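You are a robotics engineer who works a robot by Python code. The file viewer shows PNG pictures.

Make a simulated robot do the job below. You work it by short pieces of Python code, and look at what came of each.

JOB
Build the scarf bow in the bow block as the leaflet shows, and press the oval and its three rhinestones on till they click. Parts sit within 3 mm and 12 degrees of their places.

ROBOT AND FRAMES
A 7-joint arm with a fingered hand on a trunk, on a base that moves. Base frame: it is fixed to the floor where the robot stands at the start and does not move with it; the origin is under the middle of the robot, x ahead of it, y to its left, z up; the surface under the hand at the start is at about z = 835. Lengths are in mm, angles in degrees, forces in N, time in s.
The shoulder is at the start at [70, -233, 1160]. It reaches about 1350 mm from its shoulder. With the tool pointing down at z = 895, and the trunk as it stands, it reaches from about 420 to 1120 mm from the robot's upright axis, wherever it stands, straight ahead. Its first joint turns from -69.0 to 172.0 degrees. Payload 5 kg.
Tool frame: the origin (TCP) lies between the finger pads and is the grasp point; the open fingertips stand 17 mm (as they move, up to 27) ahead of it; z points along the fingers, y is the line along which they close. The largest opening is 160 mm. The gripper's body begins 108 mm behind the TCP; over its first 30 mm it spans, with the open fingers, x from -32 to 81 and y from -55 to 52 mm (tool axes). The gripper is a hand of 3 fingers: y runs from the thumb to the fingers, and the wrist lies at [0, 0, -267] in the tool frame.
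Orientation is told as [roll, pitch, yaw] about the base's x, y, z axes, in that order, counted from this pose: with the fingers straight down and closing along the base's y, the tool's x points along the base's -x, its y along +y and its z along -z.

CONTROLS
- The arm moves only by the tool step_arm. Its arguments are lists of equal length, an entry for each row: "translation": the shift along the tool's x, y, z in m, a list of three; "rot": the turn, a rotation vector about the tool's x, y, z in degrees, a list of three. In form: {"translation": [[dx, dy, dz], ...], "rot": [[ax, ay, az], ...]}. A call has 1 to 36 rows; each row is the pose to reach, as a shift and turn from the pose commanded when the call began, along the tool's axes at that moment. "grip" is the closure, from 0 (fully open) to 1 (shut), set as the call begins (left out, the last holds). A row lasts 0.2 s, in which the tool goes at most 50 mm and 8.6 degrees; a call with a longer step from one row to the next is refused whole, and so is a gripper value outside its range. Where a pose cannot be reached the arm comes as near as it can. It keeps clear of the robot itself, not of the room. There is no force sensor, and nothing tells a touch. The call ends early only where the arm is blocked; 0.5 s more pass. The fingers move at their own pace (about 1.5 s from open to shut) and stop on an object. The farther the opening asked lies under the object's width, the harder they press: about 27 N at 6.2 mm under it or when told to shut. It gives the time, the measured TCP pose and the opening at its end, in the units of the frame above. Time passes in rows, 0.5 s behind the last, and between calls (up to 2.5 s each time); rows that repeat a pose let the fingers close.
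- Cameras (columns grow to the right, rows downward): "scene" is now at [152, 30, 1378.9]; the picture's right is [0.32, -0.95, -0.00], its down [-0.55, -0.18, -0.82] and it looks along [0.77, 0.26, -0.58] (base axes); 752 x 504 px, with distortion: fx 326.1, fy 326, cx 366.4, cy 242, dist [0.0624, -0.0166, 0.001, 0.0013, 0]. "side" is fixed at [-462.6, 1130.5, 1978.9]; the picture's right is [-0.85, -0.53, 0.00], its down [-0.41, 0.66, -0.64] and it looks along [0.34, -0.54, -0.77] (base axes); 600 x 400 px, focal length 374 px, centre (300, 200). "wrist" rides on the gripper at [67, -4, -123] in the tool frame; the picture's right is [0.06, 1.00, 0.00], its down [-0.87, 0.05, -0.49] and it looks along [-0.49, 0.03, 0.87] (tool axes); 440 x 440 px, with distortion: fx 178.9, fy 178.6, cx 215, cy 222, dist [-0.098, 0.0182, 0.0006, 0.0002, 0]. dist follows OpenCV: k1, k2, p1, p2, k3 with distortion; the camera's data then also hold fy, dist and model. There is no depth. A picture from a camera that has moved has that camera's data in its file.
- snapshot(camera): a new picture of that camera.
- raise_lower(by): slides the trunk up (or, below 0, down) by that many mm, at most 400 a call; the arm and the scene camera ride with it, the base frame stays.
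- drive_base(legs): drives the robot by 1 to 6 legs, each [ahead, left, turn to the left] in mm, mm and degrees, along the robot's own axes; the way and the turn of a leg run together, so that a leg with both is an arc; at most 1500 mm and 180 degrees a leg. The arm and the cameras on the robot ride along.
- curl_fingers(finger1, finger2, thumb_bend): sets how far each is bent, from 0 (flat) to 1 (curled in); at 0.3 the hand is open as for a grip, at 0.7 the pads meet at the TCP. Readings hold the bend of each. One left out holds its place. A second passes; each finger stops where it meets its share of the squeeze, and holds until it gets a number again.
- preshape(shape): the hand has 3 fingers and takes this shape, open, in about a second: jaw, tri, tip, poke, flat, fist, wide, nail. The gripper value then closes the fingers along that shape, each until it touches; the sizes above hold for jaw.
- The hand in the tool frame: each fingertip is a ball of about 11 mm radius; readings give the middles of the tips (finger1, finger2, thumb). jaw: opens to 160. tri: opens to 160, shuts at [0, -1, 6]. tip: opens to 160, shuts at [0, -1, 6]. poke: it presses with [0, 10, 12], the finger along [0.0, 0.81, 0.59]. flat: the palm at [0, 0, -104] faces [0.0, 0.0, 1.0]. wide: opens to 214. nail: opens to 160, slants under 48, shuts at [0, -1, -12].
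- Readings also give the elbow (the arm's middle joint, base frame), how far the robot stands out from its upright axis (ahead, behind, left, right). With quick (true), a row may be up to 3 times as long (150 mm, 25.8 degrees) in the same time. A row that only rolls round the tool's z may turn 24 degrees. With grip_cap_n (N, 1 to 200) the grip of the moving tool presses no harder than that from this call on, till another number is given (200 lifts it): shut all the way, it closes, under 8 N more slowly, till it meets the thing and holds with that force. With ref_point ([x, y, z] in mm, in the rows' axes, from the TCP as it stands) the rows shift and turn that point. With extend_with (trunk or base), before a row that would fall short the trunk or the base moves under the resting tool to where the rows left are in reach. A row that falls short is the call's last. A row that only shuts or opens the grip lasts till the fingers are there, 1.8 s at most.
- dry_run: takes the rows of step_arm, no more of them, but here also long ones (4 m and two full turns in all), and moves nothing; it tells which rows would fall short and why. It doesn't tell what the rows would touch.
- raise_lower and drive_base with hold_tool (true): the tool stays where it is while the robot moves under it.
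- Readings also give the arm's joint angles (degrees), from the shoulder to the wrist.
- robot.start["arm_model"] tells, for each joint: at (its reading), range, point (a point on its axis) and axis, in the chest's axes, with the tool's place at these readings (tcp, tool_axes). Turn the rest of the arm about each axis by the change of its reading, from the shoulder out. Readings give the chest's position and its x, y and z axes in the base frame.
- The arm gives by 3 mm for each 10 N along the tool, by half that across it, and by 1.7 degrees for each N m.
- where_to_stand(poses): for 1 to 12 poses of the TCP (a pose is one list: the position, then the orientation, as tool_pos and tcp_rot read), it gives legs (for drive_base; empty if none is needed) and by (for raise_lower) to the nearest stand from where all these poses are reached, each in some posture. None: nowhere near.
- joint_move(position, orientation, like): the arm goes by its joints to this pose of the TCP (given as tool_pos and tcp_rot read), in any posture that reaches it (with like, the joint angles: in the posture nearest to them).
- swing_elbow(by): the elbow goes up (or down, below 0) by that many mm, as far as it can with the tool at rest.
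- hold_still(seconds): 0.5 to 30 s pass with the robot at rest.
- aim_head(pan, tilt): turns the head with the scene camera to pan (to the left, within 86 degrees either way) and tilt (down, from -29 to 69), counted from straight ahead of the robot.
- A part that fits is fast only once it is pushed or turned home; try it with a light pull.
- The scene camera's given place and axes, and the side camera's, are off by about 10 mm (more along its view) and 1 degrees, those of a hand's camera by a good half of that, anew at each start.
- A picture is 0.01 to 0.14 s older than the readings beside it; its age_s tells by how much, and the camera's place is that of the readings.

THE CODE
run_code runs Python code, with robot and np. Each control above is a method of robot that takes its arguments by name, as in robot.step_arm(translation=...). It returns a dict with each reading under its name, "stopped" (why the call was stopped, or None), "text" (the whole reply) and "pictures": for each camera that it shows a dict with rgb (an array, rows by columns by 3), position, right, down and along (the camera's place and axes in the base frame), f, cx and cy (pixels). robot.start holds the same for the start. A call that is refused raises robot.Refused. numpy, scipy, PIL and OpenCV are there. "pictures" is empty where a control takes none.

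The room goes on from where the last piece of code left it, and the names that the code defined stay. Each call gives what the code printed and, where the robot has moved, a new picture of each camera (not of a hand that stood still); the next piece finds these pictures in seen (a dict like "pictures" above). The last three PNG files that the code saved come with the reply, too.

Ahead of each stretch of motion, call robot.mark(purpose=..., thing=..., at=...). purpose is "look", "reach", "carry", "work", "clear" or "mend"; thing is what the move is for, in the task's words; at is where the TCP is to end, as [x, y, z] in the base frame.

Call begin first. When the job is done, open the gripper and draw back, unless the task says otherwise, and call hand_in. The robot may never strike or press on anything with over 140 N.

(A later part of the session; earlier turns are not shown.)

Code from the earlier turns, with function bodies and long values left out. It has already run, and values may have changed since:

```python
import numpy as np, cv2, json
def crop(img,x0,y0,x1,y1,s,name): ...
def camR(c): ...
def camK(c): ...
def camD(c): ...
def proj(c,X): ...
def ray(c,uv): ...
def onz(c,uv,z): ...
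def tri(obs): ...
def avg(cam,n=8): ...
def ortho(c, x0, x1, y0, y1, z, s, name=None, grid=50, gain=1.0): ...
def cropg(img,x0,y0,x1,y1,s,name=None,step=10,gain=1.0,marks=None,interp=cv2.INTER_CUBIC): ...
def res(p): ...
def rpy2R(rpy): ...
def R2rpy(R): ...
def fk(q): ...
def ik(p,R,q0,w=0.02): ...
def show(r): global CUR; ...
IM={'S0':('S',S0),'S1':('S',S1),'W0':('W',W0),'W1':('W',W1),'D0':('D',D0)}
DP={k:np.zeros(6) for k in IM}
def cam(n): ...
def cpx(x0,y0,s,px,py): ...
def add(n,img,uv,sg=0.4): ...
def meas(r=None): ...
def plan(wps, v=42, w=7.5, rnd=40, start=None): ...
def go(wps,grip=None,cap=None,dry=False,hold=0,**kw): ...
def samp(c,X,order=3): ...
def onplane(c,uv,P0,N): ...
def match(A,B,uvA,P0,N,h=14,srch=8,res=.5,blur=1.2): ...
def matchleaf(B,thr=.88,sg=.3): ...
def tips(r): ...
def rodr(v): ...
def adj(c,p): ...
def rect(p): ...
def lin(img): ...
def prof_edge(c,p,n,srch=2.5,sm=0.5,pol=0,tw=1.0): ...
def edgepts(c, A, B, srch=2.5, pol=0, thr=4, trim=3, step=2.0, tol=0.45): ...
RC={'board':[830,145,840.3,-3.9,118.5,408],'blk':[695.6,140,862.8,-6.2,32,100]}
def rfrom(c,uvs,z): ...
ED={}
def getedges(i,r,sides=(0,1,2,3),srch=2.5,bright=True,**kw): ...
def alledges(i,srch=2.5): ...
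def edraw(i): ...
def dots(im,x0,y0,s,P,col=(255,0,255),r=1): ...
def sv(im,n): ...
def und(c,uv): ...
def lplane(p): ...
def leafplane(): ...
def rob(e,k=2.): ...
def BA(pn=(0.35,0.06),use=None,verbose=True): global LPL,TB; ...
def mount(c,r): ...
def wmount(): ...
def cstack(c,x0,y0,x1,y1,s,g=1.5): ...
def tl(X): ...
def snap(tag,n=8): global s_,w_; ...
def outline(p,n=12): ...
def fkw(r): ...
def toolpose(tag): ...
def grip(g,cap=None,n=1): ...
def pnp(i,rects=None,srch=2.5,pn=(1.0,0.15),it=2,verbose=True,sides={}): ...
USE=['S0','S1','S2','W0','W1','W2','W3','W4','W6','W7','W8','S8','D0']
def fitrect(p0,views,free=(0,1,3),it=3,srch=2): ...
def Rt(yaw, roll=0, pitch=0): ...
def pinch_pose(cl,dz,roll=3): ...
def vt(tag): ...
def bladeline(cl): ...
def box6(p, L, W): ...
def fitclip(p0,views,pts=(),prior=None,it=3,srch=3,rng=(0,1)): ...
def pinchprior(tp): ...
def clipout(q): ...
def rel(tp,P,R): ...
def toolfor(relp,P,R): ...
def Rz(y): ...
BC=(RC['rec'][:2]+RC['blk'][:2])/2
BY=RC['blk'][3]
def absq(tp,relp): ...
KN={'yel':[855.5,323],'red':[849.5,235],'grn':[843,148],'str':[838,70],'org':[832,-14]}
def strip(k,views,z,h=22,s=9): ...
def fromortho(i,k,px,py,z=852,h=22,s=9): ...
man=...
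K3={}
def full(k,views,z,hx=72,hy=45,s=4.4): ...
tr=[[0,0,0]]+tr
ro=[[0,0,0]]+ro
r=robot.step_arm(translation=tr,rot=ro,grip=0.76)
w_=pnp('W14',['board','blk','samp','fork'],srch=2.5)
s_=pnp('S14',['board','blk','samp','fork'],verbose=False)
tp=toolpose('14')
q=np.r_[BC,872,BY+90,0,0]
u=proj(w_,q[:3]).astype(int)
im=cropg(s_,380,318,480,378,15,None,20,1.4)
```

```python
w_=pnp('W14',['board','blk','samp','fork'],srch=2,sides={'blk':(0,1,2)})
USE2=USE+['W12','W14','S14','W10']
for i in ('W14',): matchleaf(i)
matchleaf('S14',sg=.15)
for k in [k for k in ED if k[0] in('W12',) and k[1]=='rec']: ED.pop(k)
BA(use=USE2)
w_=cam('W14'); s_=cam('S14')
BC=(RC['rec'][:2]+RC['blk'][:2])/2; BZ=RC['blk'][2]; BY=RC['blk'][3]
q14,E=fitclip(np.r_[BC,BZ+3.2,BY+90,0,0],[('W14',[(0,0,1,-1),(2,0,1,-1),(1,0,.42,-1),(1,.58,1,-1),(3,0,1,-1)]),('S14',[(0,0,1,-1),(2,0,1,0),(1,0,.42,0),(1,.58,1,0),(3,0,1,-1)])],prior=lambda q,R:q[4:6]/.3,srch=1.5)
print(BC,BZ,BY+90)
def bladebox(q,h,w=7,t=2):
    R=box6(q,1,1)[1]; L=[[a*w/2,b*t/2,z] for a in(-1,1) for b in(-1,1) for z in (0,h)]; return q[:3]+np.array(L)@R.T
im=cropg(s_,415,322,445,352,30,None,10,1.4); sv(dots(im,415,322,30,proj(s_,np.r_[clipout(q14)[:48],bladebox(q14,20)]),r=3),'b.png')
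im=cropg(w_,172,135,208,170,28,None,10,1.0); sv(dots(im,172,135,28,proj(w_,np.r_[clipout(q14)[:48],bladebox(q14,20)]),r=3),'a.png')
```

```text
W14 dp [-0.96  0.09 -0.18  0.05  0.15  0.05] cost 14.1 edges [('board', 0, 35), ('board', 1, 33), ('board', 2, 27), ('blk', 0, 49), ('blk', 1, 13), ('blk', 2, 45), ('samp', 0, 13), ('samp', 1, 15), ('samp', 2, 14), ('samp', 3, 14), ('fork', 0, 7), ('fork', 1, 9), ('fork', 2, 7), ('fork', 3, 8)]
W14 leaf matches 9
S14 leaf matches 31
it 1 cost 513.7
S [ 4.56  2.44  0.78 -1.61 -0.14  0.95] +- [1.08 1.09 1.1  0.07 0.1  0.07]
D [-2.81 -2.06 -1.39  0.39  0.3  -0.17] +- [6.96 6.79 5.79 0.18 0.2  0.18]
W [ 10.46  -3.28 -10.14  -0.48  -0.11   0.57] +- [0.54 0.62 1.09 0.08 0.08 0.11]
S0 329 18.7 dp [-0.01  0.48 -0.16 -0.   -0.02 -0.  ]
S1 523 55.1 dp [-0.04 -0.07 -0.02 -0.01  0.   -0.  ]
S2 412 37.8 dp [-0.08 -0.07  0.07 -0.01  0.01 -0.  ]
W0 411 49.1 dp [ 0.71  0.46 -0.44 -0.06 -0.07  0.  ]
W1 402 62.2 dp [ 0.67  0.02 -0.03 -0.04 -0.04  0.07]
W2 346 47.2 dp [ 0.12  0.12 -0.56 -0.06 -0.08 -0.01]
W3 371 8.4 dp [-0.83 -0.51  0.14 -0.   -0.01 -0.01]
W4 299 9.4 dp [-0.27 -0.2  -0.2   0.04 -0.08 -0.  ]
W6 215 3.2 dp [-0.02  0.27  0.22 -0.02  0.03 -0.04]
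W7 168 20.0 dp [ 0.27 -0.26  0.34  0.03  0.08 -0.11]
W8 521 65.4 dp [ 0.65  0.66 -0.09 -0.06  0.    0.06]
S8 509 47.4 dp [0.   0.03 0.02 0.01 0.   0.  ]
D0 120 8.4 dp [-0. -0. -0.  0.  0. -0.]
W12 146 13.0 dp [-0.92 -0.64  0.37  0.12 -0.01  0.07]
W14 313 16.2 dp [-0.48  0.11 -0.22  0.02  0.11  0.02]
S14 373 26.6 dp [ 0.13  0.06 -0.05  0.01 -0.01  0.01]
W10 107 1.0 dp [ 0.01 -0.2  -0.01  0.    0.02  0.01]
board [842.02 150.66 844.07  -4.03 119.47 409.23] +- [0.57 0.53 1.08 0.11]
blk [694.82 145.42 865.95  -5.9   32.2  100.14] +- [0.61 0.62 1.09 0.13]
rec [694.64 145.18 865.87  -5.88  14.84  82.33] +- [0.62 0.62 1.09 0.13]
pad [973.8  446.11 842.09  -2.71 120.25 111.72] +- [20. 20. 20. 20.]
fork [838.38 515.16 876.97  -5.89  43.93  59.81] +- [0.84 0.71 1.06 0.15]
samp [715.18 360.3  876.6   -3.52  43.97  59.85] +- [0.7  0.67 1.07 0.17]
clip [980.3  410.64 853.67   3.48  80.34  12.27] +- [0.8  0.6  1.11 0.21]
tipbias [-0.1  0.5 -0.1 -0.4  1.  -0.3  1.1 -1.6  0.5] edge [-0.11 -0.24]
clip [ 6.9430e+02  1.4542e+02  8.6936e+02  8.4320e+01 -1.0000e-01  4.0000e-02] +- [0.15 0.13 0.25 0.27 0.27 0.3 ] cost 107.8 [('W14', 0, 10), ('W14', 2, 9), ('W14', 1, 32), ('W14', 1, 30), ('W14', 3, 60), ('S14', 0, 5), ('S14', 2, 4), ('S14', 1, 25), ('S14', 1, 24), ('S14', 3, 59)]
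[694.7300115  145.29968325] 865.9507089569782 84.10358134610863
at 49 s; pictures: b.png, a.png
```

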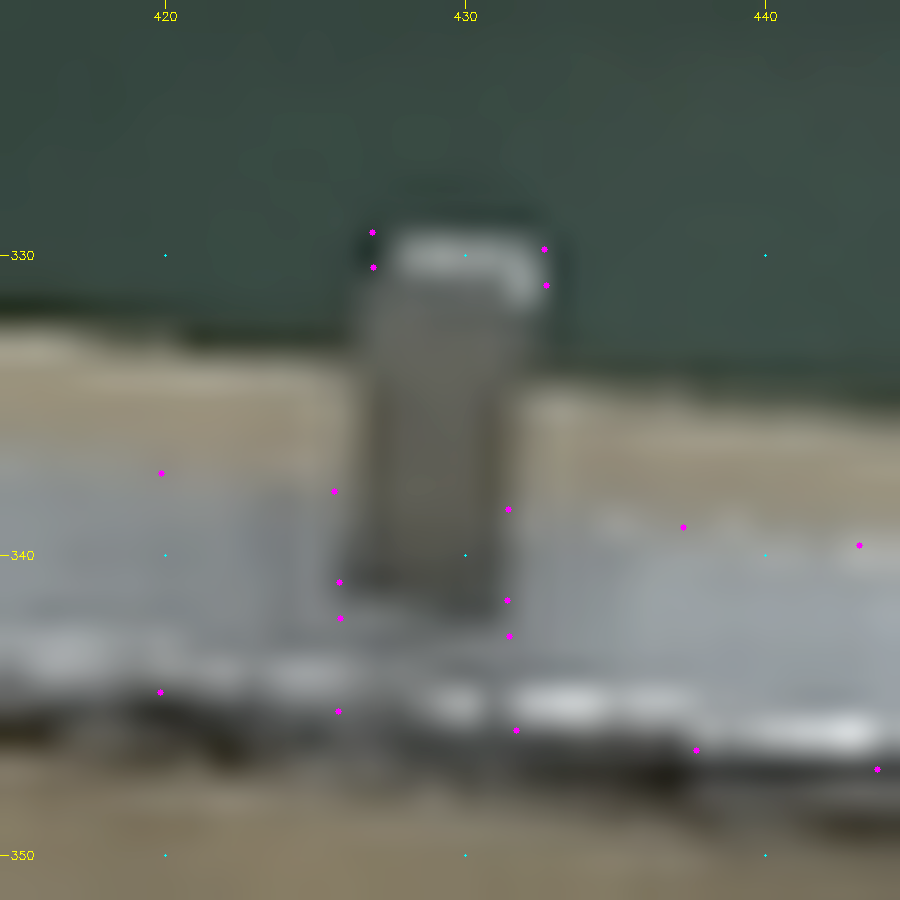

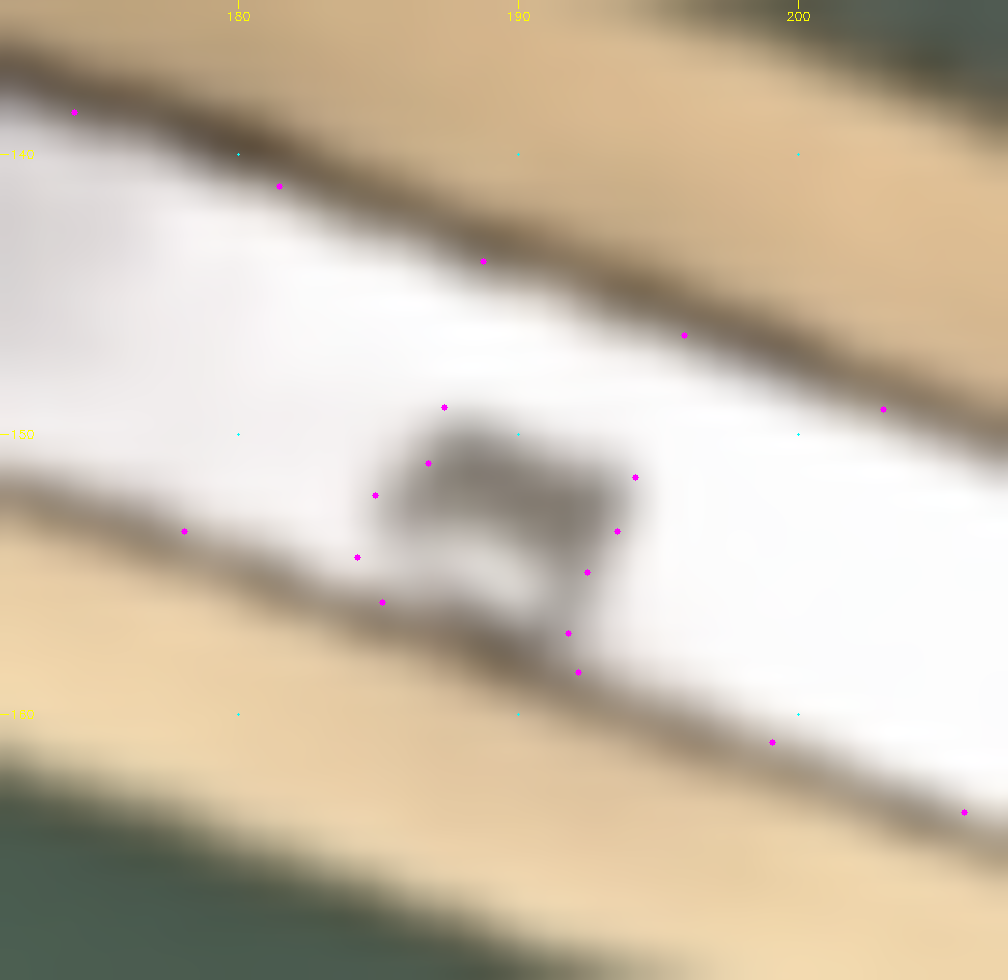

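```python
BL=np.array([694.5,145.4,889.5]); BLY=84.2; CLIPZ=869.3
for k in K3: K3[k]=K3[k]+[-0.3,0.15,0.35]; K3[k][2]=856.55
RC['blk']=RC['blk'].copy()
def bow_pose(K,yaw,off,dz,roll=1.5,zb=856.8):
    R=Rt(yaw,roll); return np.array([K[0],K[1],zb+dz])-R@np.array([0,-off,5.0]),R
tp=toolpose('14')
p,R=bow_pose(K3['red'],-4.2,2.6,22)
robot.mark(purpose='reach',thing='big red bow',at=list(np.round(p-[0,0,22])))
r=go([(p+[-14,-10,24],R),(p,R)],start=tp,v=32,rnd=15,grip=0.79)
snap('15',10)
w_=pnp('W15',['board','blk','samp','fork']); s_=pnp('S15',['board','blk','samp','fork'],verbose=False); tp=toolpose('15'); print(np.round(tp[0],2),np.round(R2rpy(tp[1]),2),p)
def knotpts(K,R=None,yaw=0,slot=0,r=9,n=24):
    R=Rz(yaw) if R is None else R
    a=np.linspace(0,2*np.pi,n,endpoint=False); C=np.c_[r*np.cos(a),r*np.sin(a),0*a]
    S=np.array([[3.9,1.4,0],[3.9,-1.4,0],[-3.9,-1.4,0],[-3.9,1.4,0]])@Rz(slot).T
    return K+np.r_[C,S]@R.T
def view(c,ctr,hw,hh,s,P=None,name=None,g=1.3,marks=None,P2=None):
    u=np.round(proj(c,ctr)).astype(int); x0,y0=max(0,u[0]-hw),max(0,u[1]-hh)
    im=cropg(c,x0,y0,x0+2*hw,y0+2*hh,s,None,10,g,marks=None if marks is None else proj(c,marks))
    if P is not None: dots(im,x0,y0,s,proj(c,P),(0,255,0),2)
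    if P2 is not None: dots(im,x0,y0,s,proj(c,P2),(255,0,255),2)
    print(name,'origin',x0,y0,'scale',s)
    if name: sv(im,name)
    return im
view(w_,K3['red'],55,50,11,knotpts(K3['red'],yaw=-4.2),'a.png',1.5,vt('15'))
view(s_,K3['red'],40,36,15,knotpts(K3['red'],yaw=-4.2),'b.png',1.8,vt('15'));
```

```text
8 rows
{'stopped': None, 'time_s': 50.8, 'tool_pos': [845.3, 245.0, 882.3], 'tcp_rot': [1.6, 0.1, -4.0], 'opening': 33.2, 'shape': 'tip', 'bend': [0.61, 0.62, 0.62], 'fingertips': [[15.2, 28.4, 7.0], [-14.4, 26.7, 6.8], [-0.5, -28.7, 5.5]], 'joint angles': [138.5, 17.2, -114.7, 114.7, -60.3, 37.8, 101.8], 'robot x, y, heading': [232.1, 204.1, 0.1], 'chest position': [238.1, 204.2, 958.8]}
mount [  66.86   -5.39 -124.78] rot [-0.24  0.05  0.14] scene [ 392.6  209.5 1191.2] [ 0.88    0.0479 -0.4726]
W15 dp [ 1.05 -0.37 -0.11 -0.47 -0.49  0.23] cost 56.9 edges [('board', 0, 15), ('board', 2, 14), ('board', 3, 28), ('blk', 2, 40), ('blk', 3, 17), ('samp', 1, 37), ('samp', 2, 17), ('samp', 3, 27)]
[844.97 243.62 884.93] [ 1.19 -0.15 -4.34] [848.16477219 242.86768849 883.86634669]
a.png origin 146 160 scale 11
b.png origin 322 242 scale 15
at 51 s; pictures: scene, wrist, side, a.png, b.png
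```

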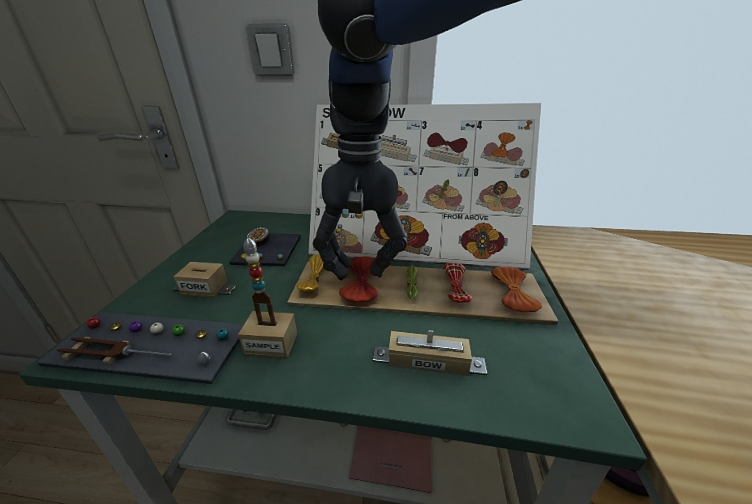

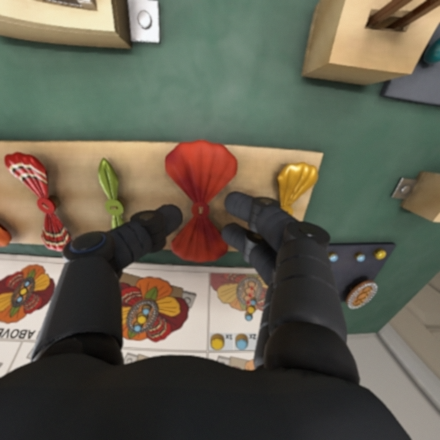

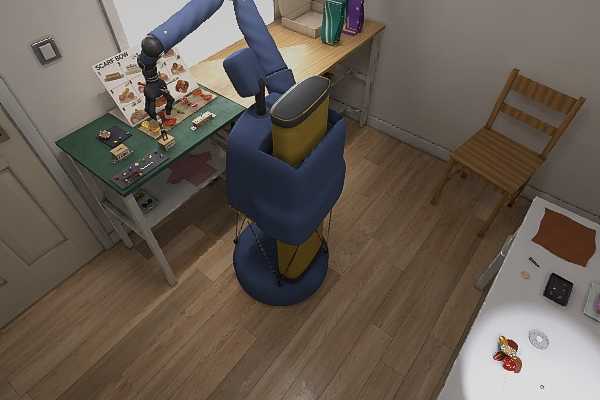

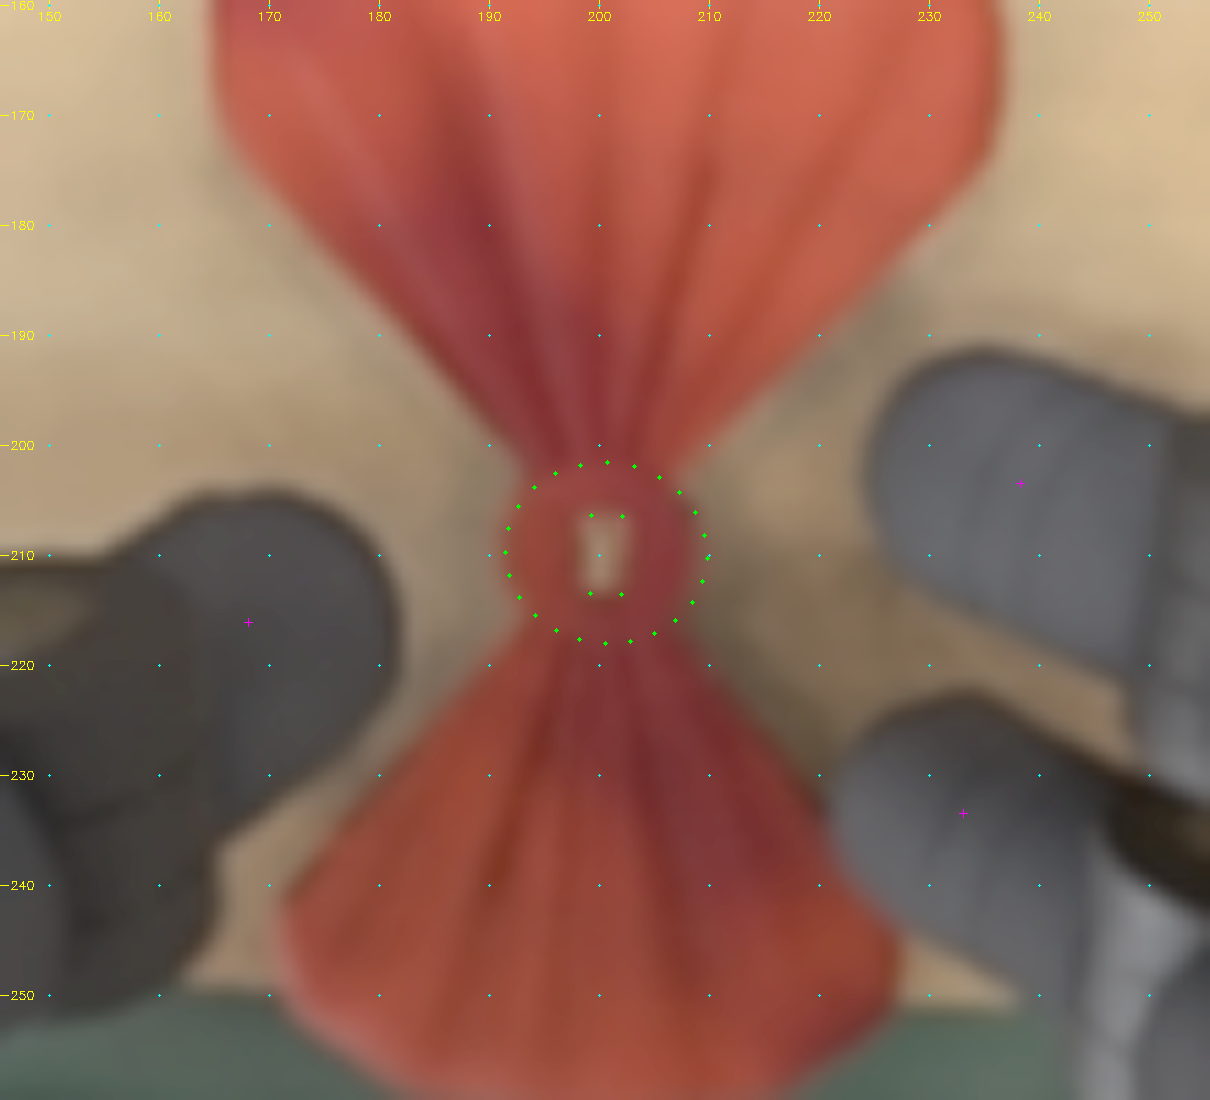

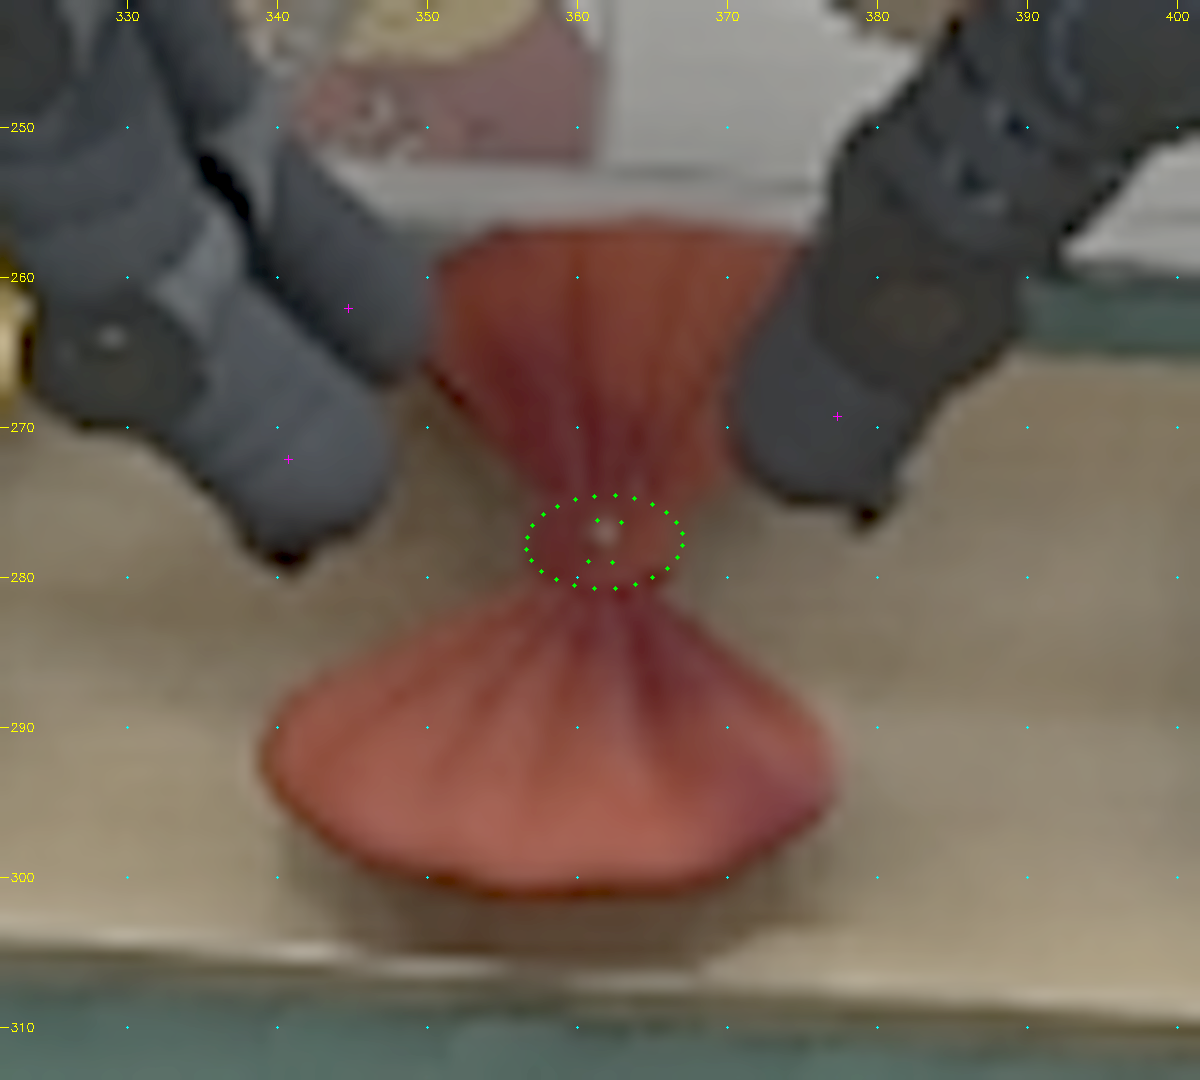

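```python
def edgeres(i):
    c=cam(i)
    for k,v in ED.items():
        if k[0]==i:
            Q=(rect(RC[k[1]])-c['position'])@camR(c).T; n=np.cross(Q[k[2]],Q[(k[2]+1)%4]); n/=np.hypot(n[0],n[1]); e=np.c_[und(c,v),np.ones(len(v))]@n*c['f']; print(k,len(v),np.round([e.mean(),e.std()],2),np.round(v.mean(0)))
DP['W15']=np.zeros(6)
w_=pnp('W15',['board','blk','samp','fork'],srch=4,it=3,sides={'blk':(2,3),'samp':(1,2)}); edgeres('W15')
tp=toolpose('15'); print(np.round(tp[0],2),np.round(R2rpy(tp[1]),2))
K=onz(w_,(200.2,209.9),856.55); print(K,K3['red'])
```

```text
W15 dp [ 0.35  1.09  1.67 -0.05  0.07  0.01] cost 13.7 edges [('board', 0, 38), ('board', 2, 13), ('board', 3, 28), ('blk', 2, 38), ('blk', 3, 17), ('samp', 1, 36), ('samp', 2, 38)]
('W15', 'board', 0) 38 [0.03 0.24] [157. 144.]
('W15', 'board', 2) 13 [0.16 0.15] [ 73. 245.]
('W15', 'board', 3) 28 [0.39 0.19] [310. 195.]
('W15', 'blk', 2) 38 [0.12 0.11] [61. 25.]
('W15', 'blk', 3) 17 [0.26 0.08] [113.  16.]
('W15', 'samp', 1) 36 [0.35 0.06] [336.  34.]
('W15', 'samp', 2) 38 [0.29 0.14] [370.  68.]
[846.21 244.28 883.62] [ 1.54  0.29 -3.87]
[848.3405194  240.99296678 856.55      ] [847.98400389 240.40609266 856.55      ]
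at 51 s; pictures: none, as the robot has not moved
```

```python
def look(tag,n=8,rects=('board','blk','samp','fork'),sides={},verbose=True):
    global w_,s_,tp
    snap(tag,n)
    w_=pnp('W'+tag,list(rects),srch=4,it=3,sides=sides,verbose=verbose); s_=pnp('S'+tag,['board','samp','fork'],verbose=False); tp=toolpose(tag)
    print('tool',np.round(tp[0],2),np.round(R2rpy(tp[1]),2),'minus reading',np.round(tp[0]-CUR['tool_pos'],1))
p,R=bow_pose([848.2,240.8],-4.2,2.6,0,zb=856.6)
r=go([(p+[0,0,8],R),(p,R)],start=tp,v=12,rnd=4)
look('16',sides={'blk':(2,3),'samp':(1,2)}); print(p); print(np.round(vt('16'),1))
view(w_,K3['red'],55,45,11,knotpts(K3['red'],yaw=-4.2),'a.png',1.5,vt('16'))
view(s_,K3['red'],40,30,15,knotpts(K3['red'],yaw=-4.2),'b.png',1.8,vt('16'));
```

```text
5 rows
{'stopped': None, 'time_s': 52.1, 'tool_pos': [850.9, 242.5, 863.3], 'tcp_rot': [1.8, -0.3, -4.4], 'opening': 33.3, 'shape': 'tip', 'bend': [0.61, 0.62, 0.61], 'fingertips': [[15.2, 28.4, 7.0], [-14.4, 26.7, 6.8], [-0.5, -28.7, 5.5]], 'joint angles': [137.3, 17.1, -115.6, 115.4, -59.3, 35.4, 102.8], 'robot x, y, heading': [232.2, 204.1, 0.1], 'chest position': [238.0, 204.0, 959.1]}
mount [  67.56   -3.88 -123.54] rot [0.04 0.14 0.12] scene [ 392.4  209.3 1191.6] [ 0.8801  0.048  -0.4724]
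W16 dp [-0.03  0.27  0.89  0.05 -0.08  0.07] cost 4.5 edges [('board', 0, 35), ('board', 2, 13), ('board', 3, 29), ('samp', 1, 16), ('samp', 2, 39)]
tool [850.52 242.41 863.88] [ 1.58 -0.31 -4.46] minus reading [-0.4 -0.1  0.6]
[848.3807683  243.26159583 861.66634669]
[[837.7 272.6 857.8]
 [867.4 269.  858.2]
 [847.6 212.4 857.1]]
a.png origin 145 170 scale 11
b.png origin 322 248 scale 15
at 52 s; pictures: scene, wrist, side, a.png, b.png
```

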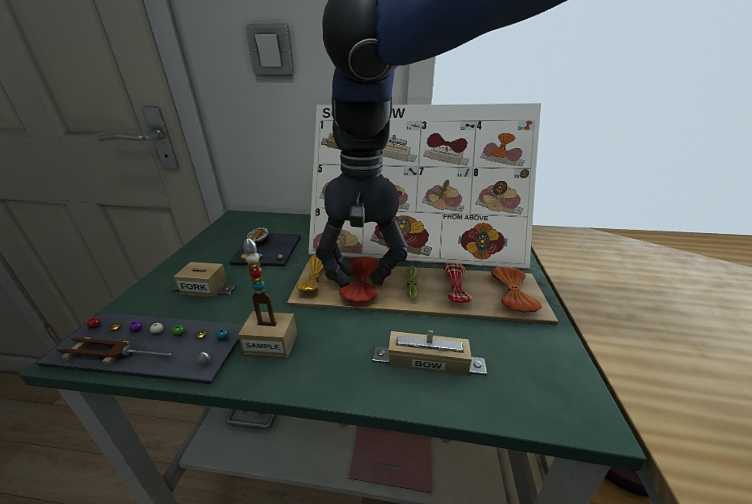

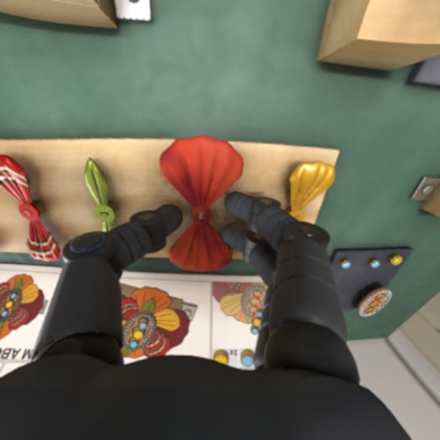

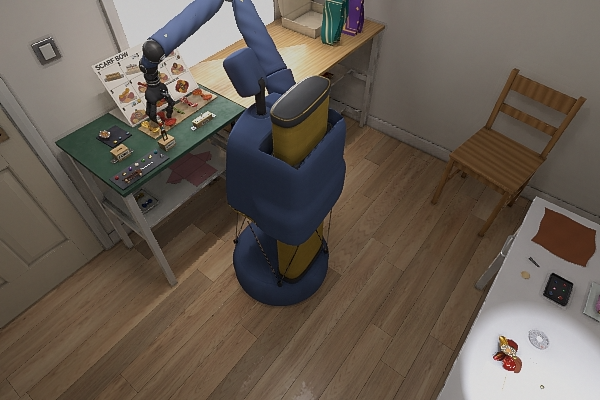

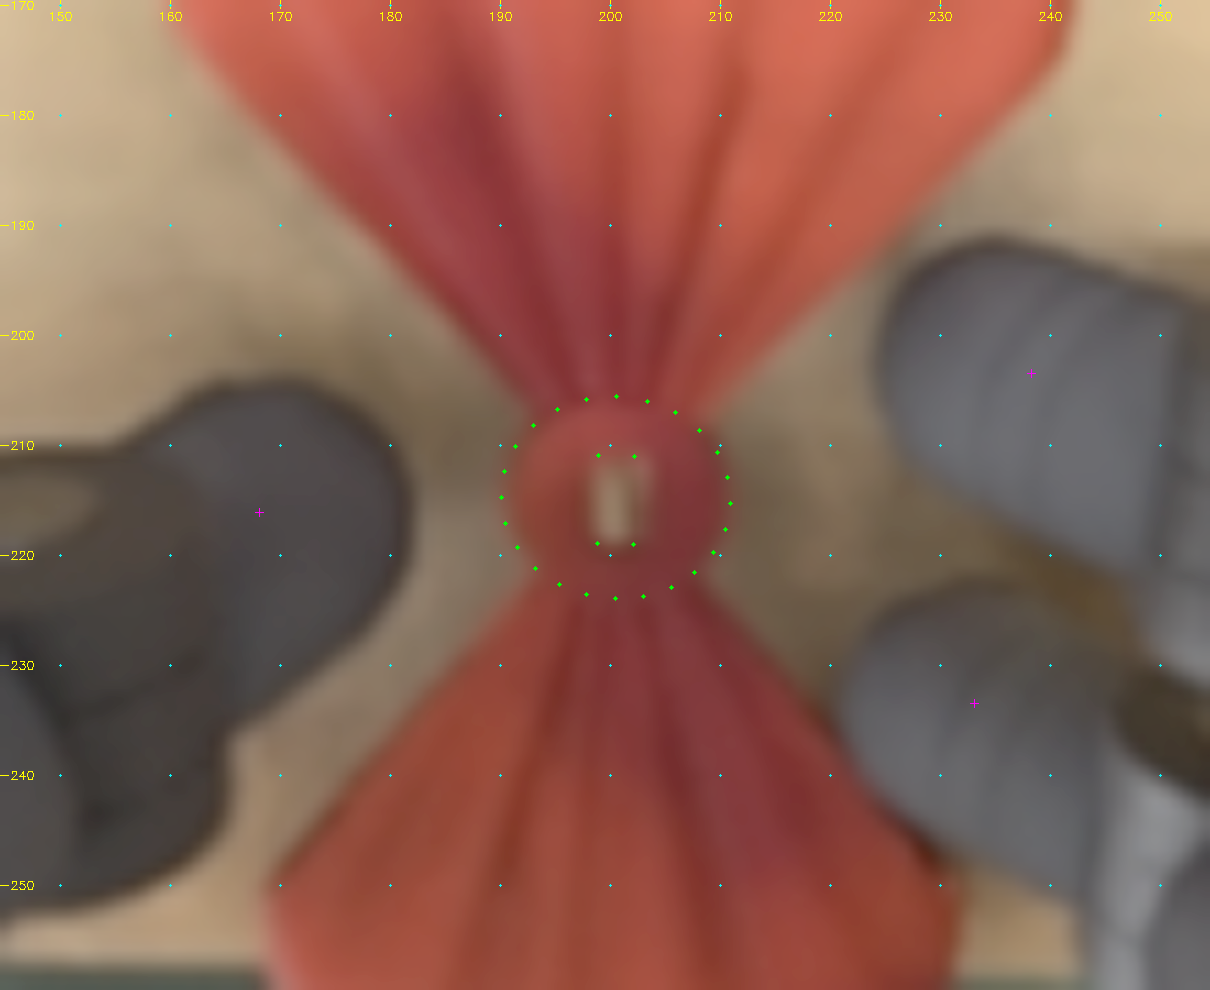

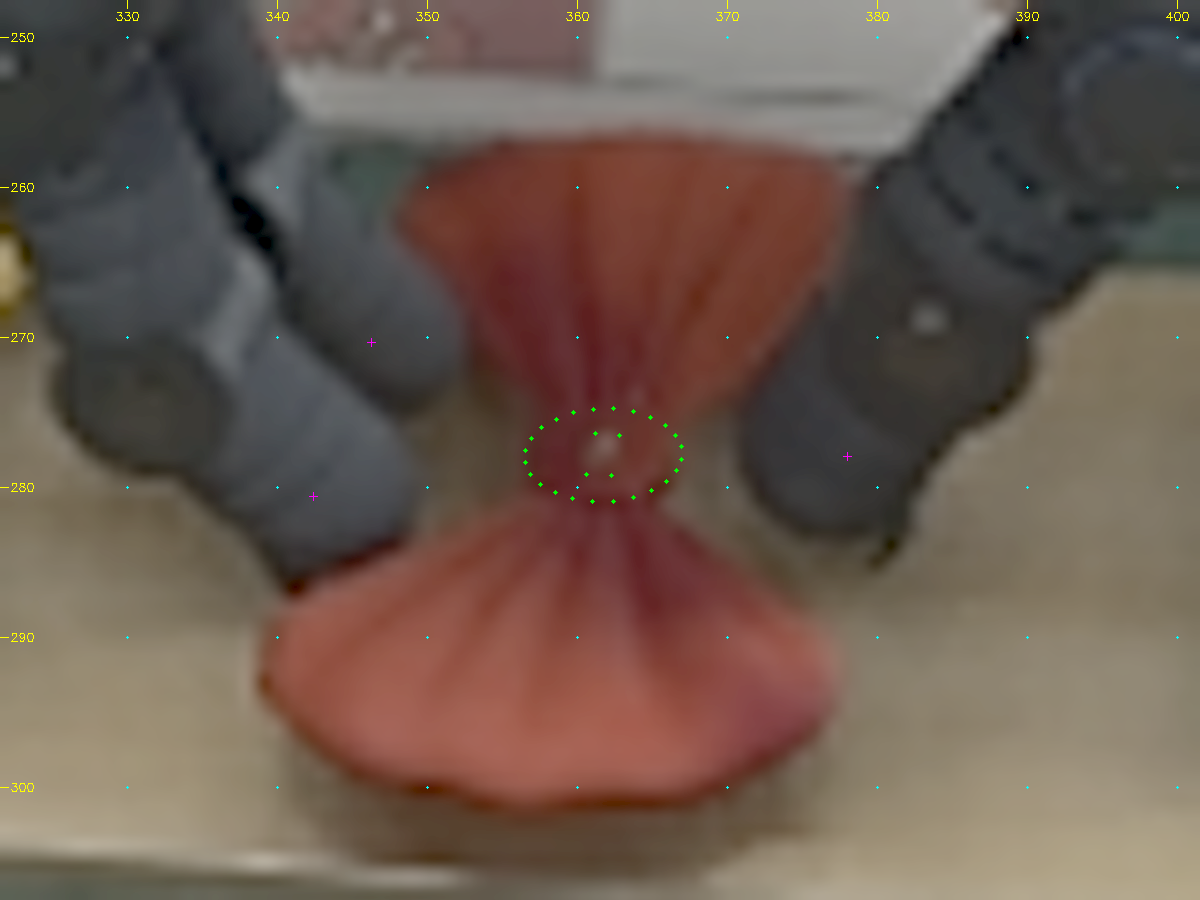

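```python
def nudge(d,yaw=0,grip=None,cap=None,n=1,R=None):
    # d: shift in base axes (mm); yaw about the vertical through the TCP
    R0=rpy2R(CUR['tcp_rot']); t=R0.T@np.array(d,float)/1000; rv=R0.T@np.array([0,0,yaw],float)
    a={}
    if grip is not None: a['grip']=grip
    if cap is not None: a['grip_cap_n']=cap
    r=robot.step_arm(translation=[(t*(i+1)/n).tolist() for i in range(n)],rot=[(rv*(i+1)/n).tolist() for i in range(n)],**a); show(r); return r
r=nudge([-2.2,0.5,-1.3])
r=grip(1.0,cap=5)
look('17',6,sides={'blk':(2,3),'samp':(1,2)},verbose=False); print(np.round(vt('17'),1))
view(w_,K3['red'],55,45,11,knotpts(K3['red'],yaw=-4.2),'a.png',1.5,vt('17'))
view(s_,K3['red'],40,30,15,knotpts(K3['red'],yaw=-4.2),'b.png',1.8,vt('17'));
```

```text
{'stopped': None, 'time_s': 52.5, 'tool_pos': [850.3, 244.1, 861.9], 'tcp_rot': [1.5, -0.6, -4.3], 'opening': 33.7, 'shape': 'tip', 'bend': [0.61, 0.62, 0.61], 'fingertips': [[15.2, 28.4, 7.0], [-14.4, 26.7, 6.8], [0.7, -28.2, 4.0]], 'joint angles': [137.3, 17.0, -115.5, 115.6, -59.4, 35.3, 102.9], 'robot x, y, heading': [232.2, 204.1, 0.1], 'chest position': [237.9, 203.9, 959.2]}
{'stopped': None, 'time_s': 54.1, 'tool_pos': [849.9, 244.3, 861.7], 'tcp_rot': [1.4, -0.4, -4.4], 'opening': 21.9, 'shape': 'tip', 'bend': [0.64, 0.64, 0.65], 'fingertips': [[15.2, 22.3, 5.5], [-15.2, 23.1, 5.8], [0.2, -21.1, 4.2]], 'joint angles': [137.3, 17.0, -115.5, 115.6, -59.4, 35.4, 103.0], 'robot x, y, heading': [232.1, 204.1, 0.1], 'chest position': [237.8, 204.0, 959.0]}
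mount [  67.45   -4.63 -124.32] rot [-0.06  0.12  0.05] scene [ 392.2  209.4 1191.5] [ 0.8802  0.048  -0.4722]
tool [848.71 242.44 863.16] [ 1.27 -0.25 -4.44] minus reading [-1.2 -1.9  1.5]
[[835.4 266.5 858.3]
 [866.1 265.3 858.3]
 [845.6 220.  858. ]]
a.png origin 146 172 scale 11
b.png origin 322 248 scale 15
at 54 s; pictures: scene, wrist, side, a.png, b.png
```

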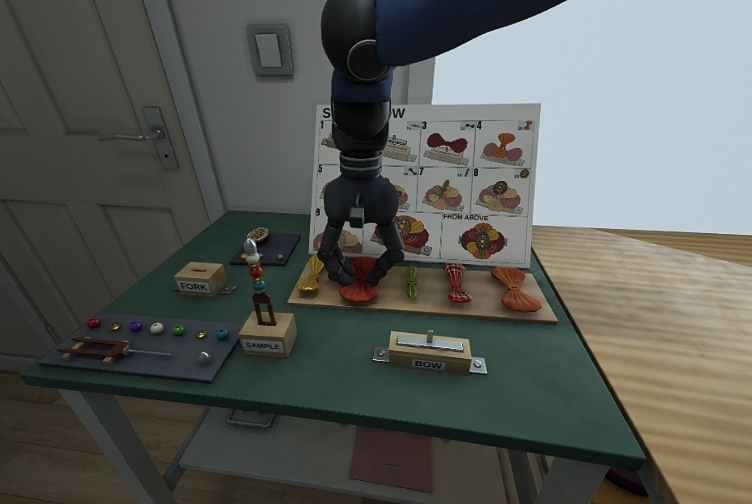

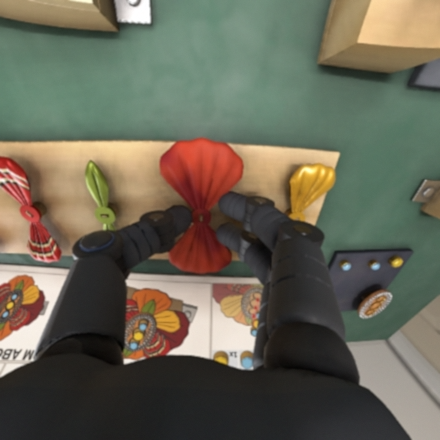

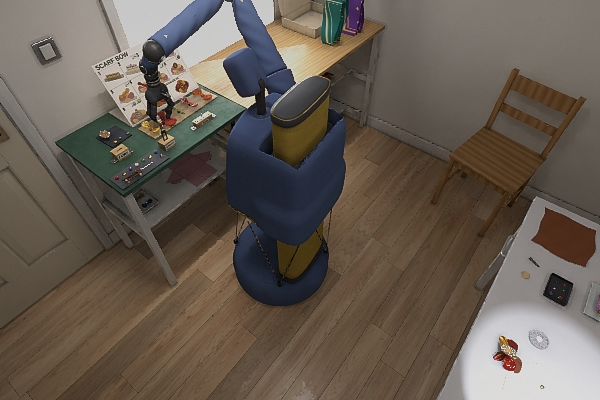

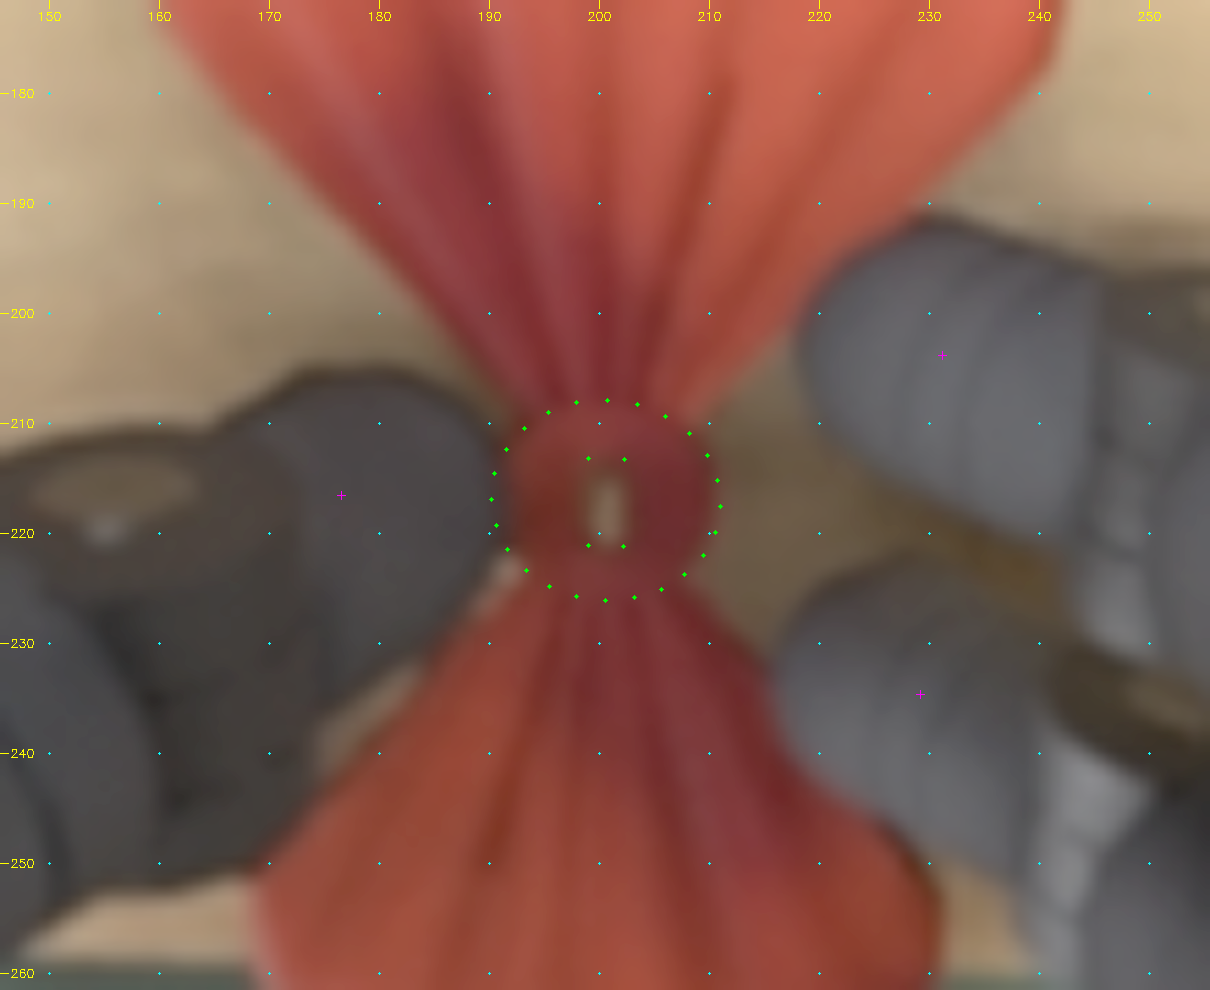

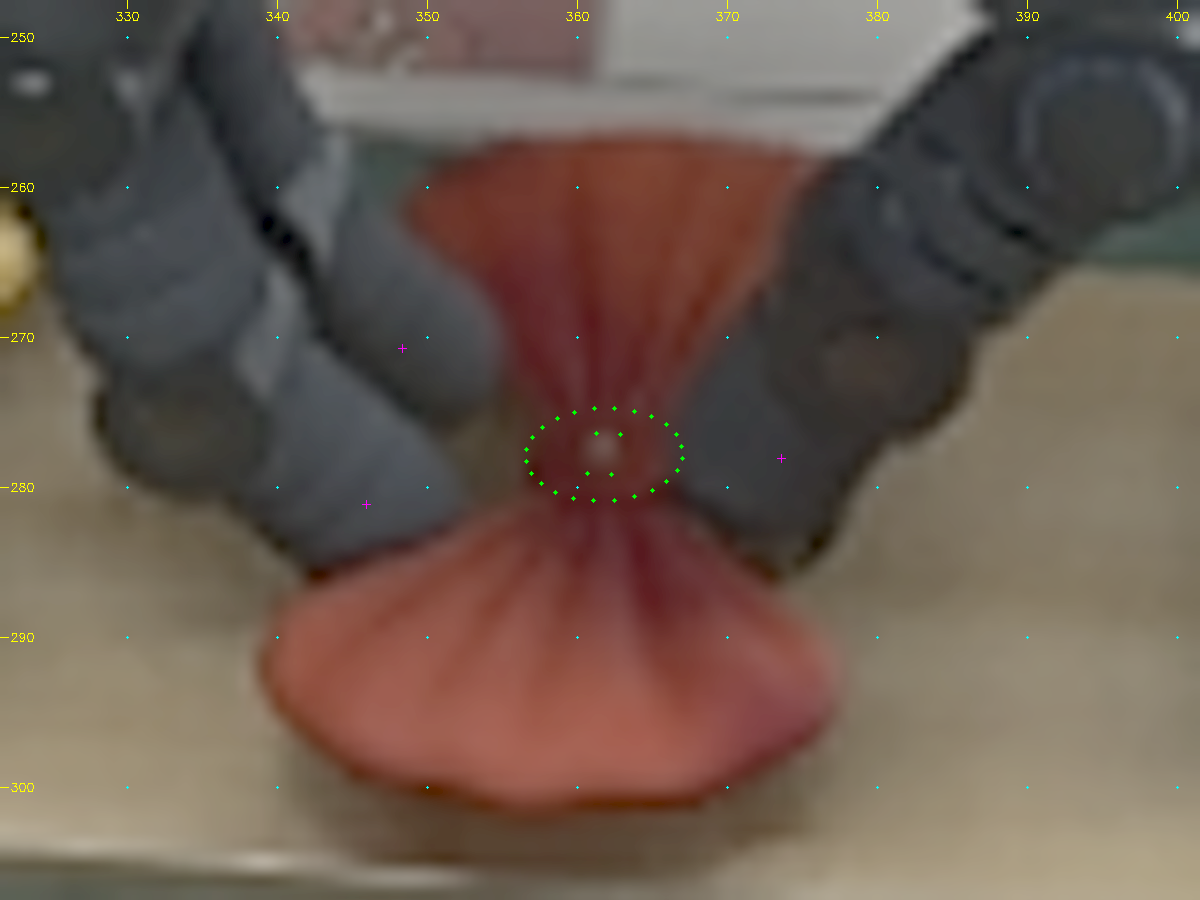

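```python
robot.mark(purpose='carry',thing='big red bow',at=[693,145,882])
r=nudge([0,0,4],n=2)
Wa=avg('wrist',6)
r=robot.hold_still(seconds=1.5); show(r)
look('18',8,sides={'blk':(2,3),'samp':(1,2)},verbose=False)
def shift(A,B,x0,y0,x1,y1,mode=cv2.MOTION_TRANSLATION):
    f=lambda c:np.ascontiguousarray(np.log(c['f32'][y0:y1,x0:x1]+10)@np.array([0.5,-1,0.2],np.float32))
    M=np.eye(2,3,dtype=np.float32)
    cc,M=cv2.findTransformECC(f(A),f(B),M,mode,(3,200,1e-6),None,1); return round(cc,4),np.round(M[:,2],3)
for nm,A,B in (('17->a',IM['W17'][1],Wa),('a->18',Wa,IM['W18'][1])):
    print(nm,'knot',shift(A,B,192,203,214,232),'near wing',shift(A,B,160,135,246,185),'far wing',shift(A,B,165,250,228,278))
K=K3['red']+[0,0,4]
view(w_,K,55,45,11,knotpts(K,yaw=-4.2),'a.png',1.5,vt('18'))
view(s_,K,40,30,15,knotpts(K,yaw=-4.2),'b.png',1.8,vt('18'));
```

```text
{'stopped': None, 'time_s': 54.9, 'tool_pos': [849.1, 243.4, 863.8], 'tcp_rot': [1.8, -0.4, -4.5], 'opening': 21.2, 'shape': 'tip', 'bend': [0.64, 0.64, 0.65], 'fingertips': [[14.9, 21.6, 6.0], [-15.3, 21.8, 5.9], [0.2, -21.1, 4.2]], 'joint angles': [137.4, 17.3, -115.3, 115.6, -59.4, 35.5, 103.0], 'robot x, y, heading': [232.2, 204.1, 0.1], 'chest position': [238.1, 204.1, 959.0]}
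{'stopped': None, 'time_s': 56.4, 'tool_pos': [849.1, 243.5, 863.7], 'tcp_rot': [1.8, -0.4, -4.5], 'opening': 21.2, 'shape': 'tip', 'bend': [0.64, 0.64, 0.65], 'fingertips': [[14.9, 21.6, 6.0], [-15.3, 21.8, 5.9], [0.2, -21.1, 4.2]], 'joint angles': [137.4, 17.3, -115.3, 115.6, -59.4, 35.5, 103.0], 'robot x, y, heading': [232.1, 204.1, 0.1], 'chest position': [238.1, 204.1, 959.0]}
mount [  67.35   -3.8  -123.45] rot [-0.13  0.11  0.14] scene [ 392.6  209.4 1191.5] [ 0.88    0.0479 -0.4726]
tool [848.79 243.15 865.31] [ 1.66 -0.26 -4.34] minus reading [-0.3 -0.3  1.6]
17->a knot (0.9041, array([-0.43 , -0.866], dtype=float32)) near wing (0.9543, array([ 0.115, -0.345], dtype=float32)) far wing (0.9733, array([-0.255, -1.175], dtype=float32))
a->18 knot (0.9985, array([-0.028, -0.016], dtype=float32)) near wing (0.9999, array([0.011, 0.001], dtype=float32)) far wing (0.999, array([-0.021,  0.013], dtype=float32))
a.png origin 145 173 scale 11
b.png origin 322 246 scale 15
at 56 s; pictures: scene, wrist, side, a.png, b.png
```

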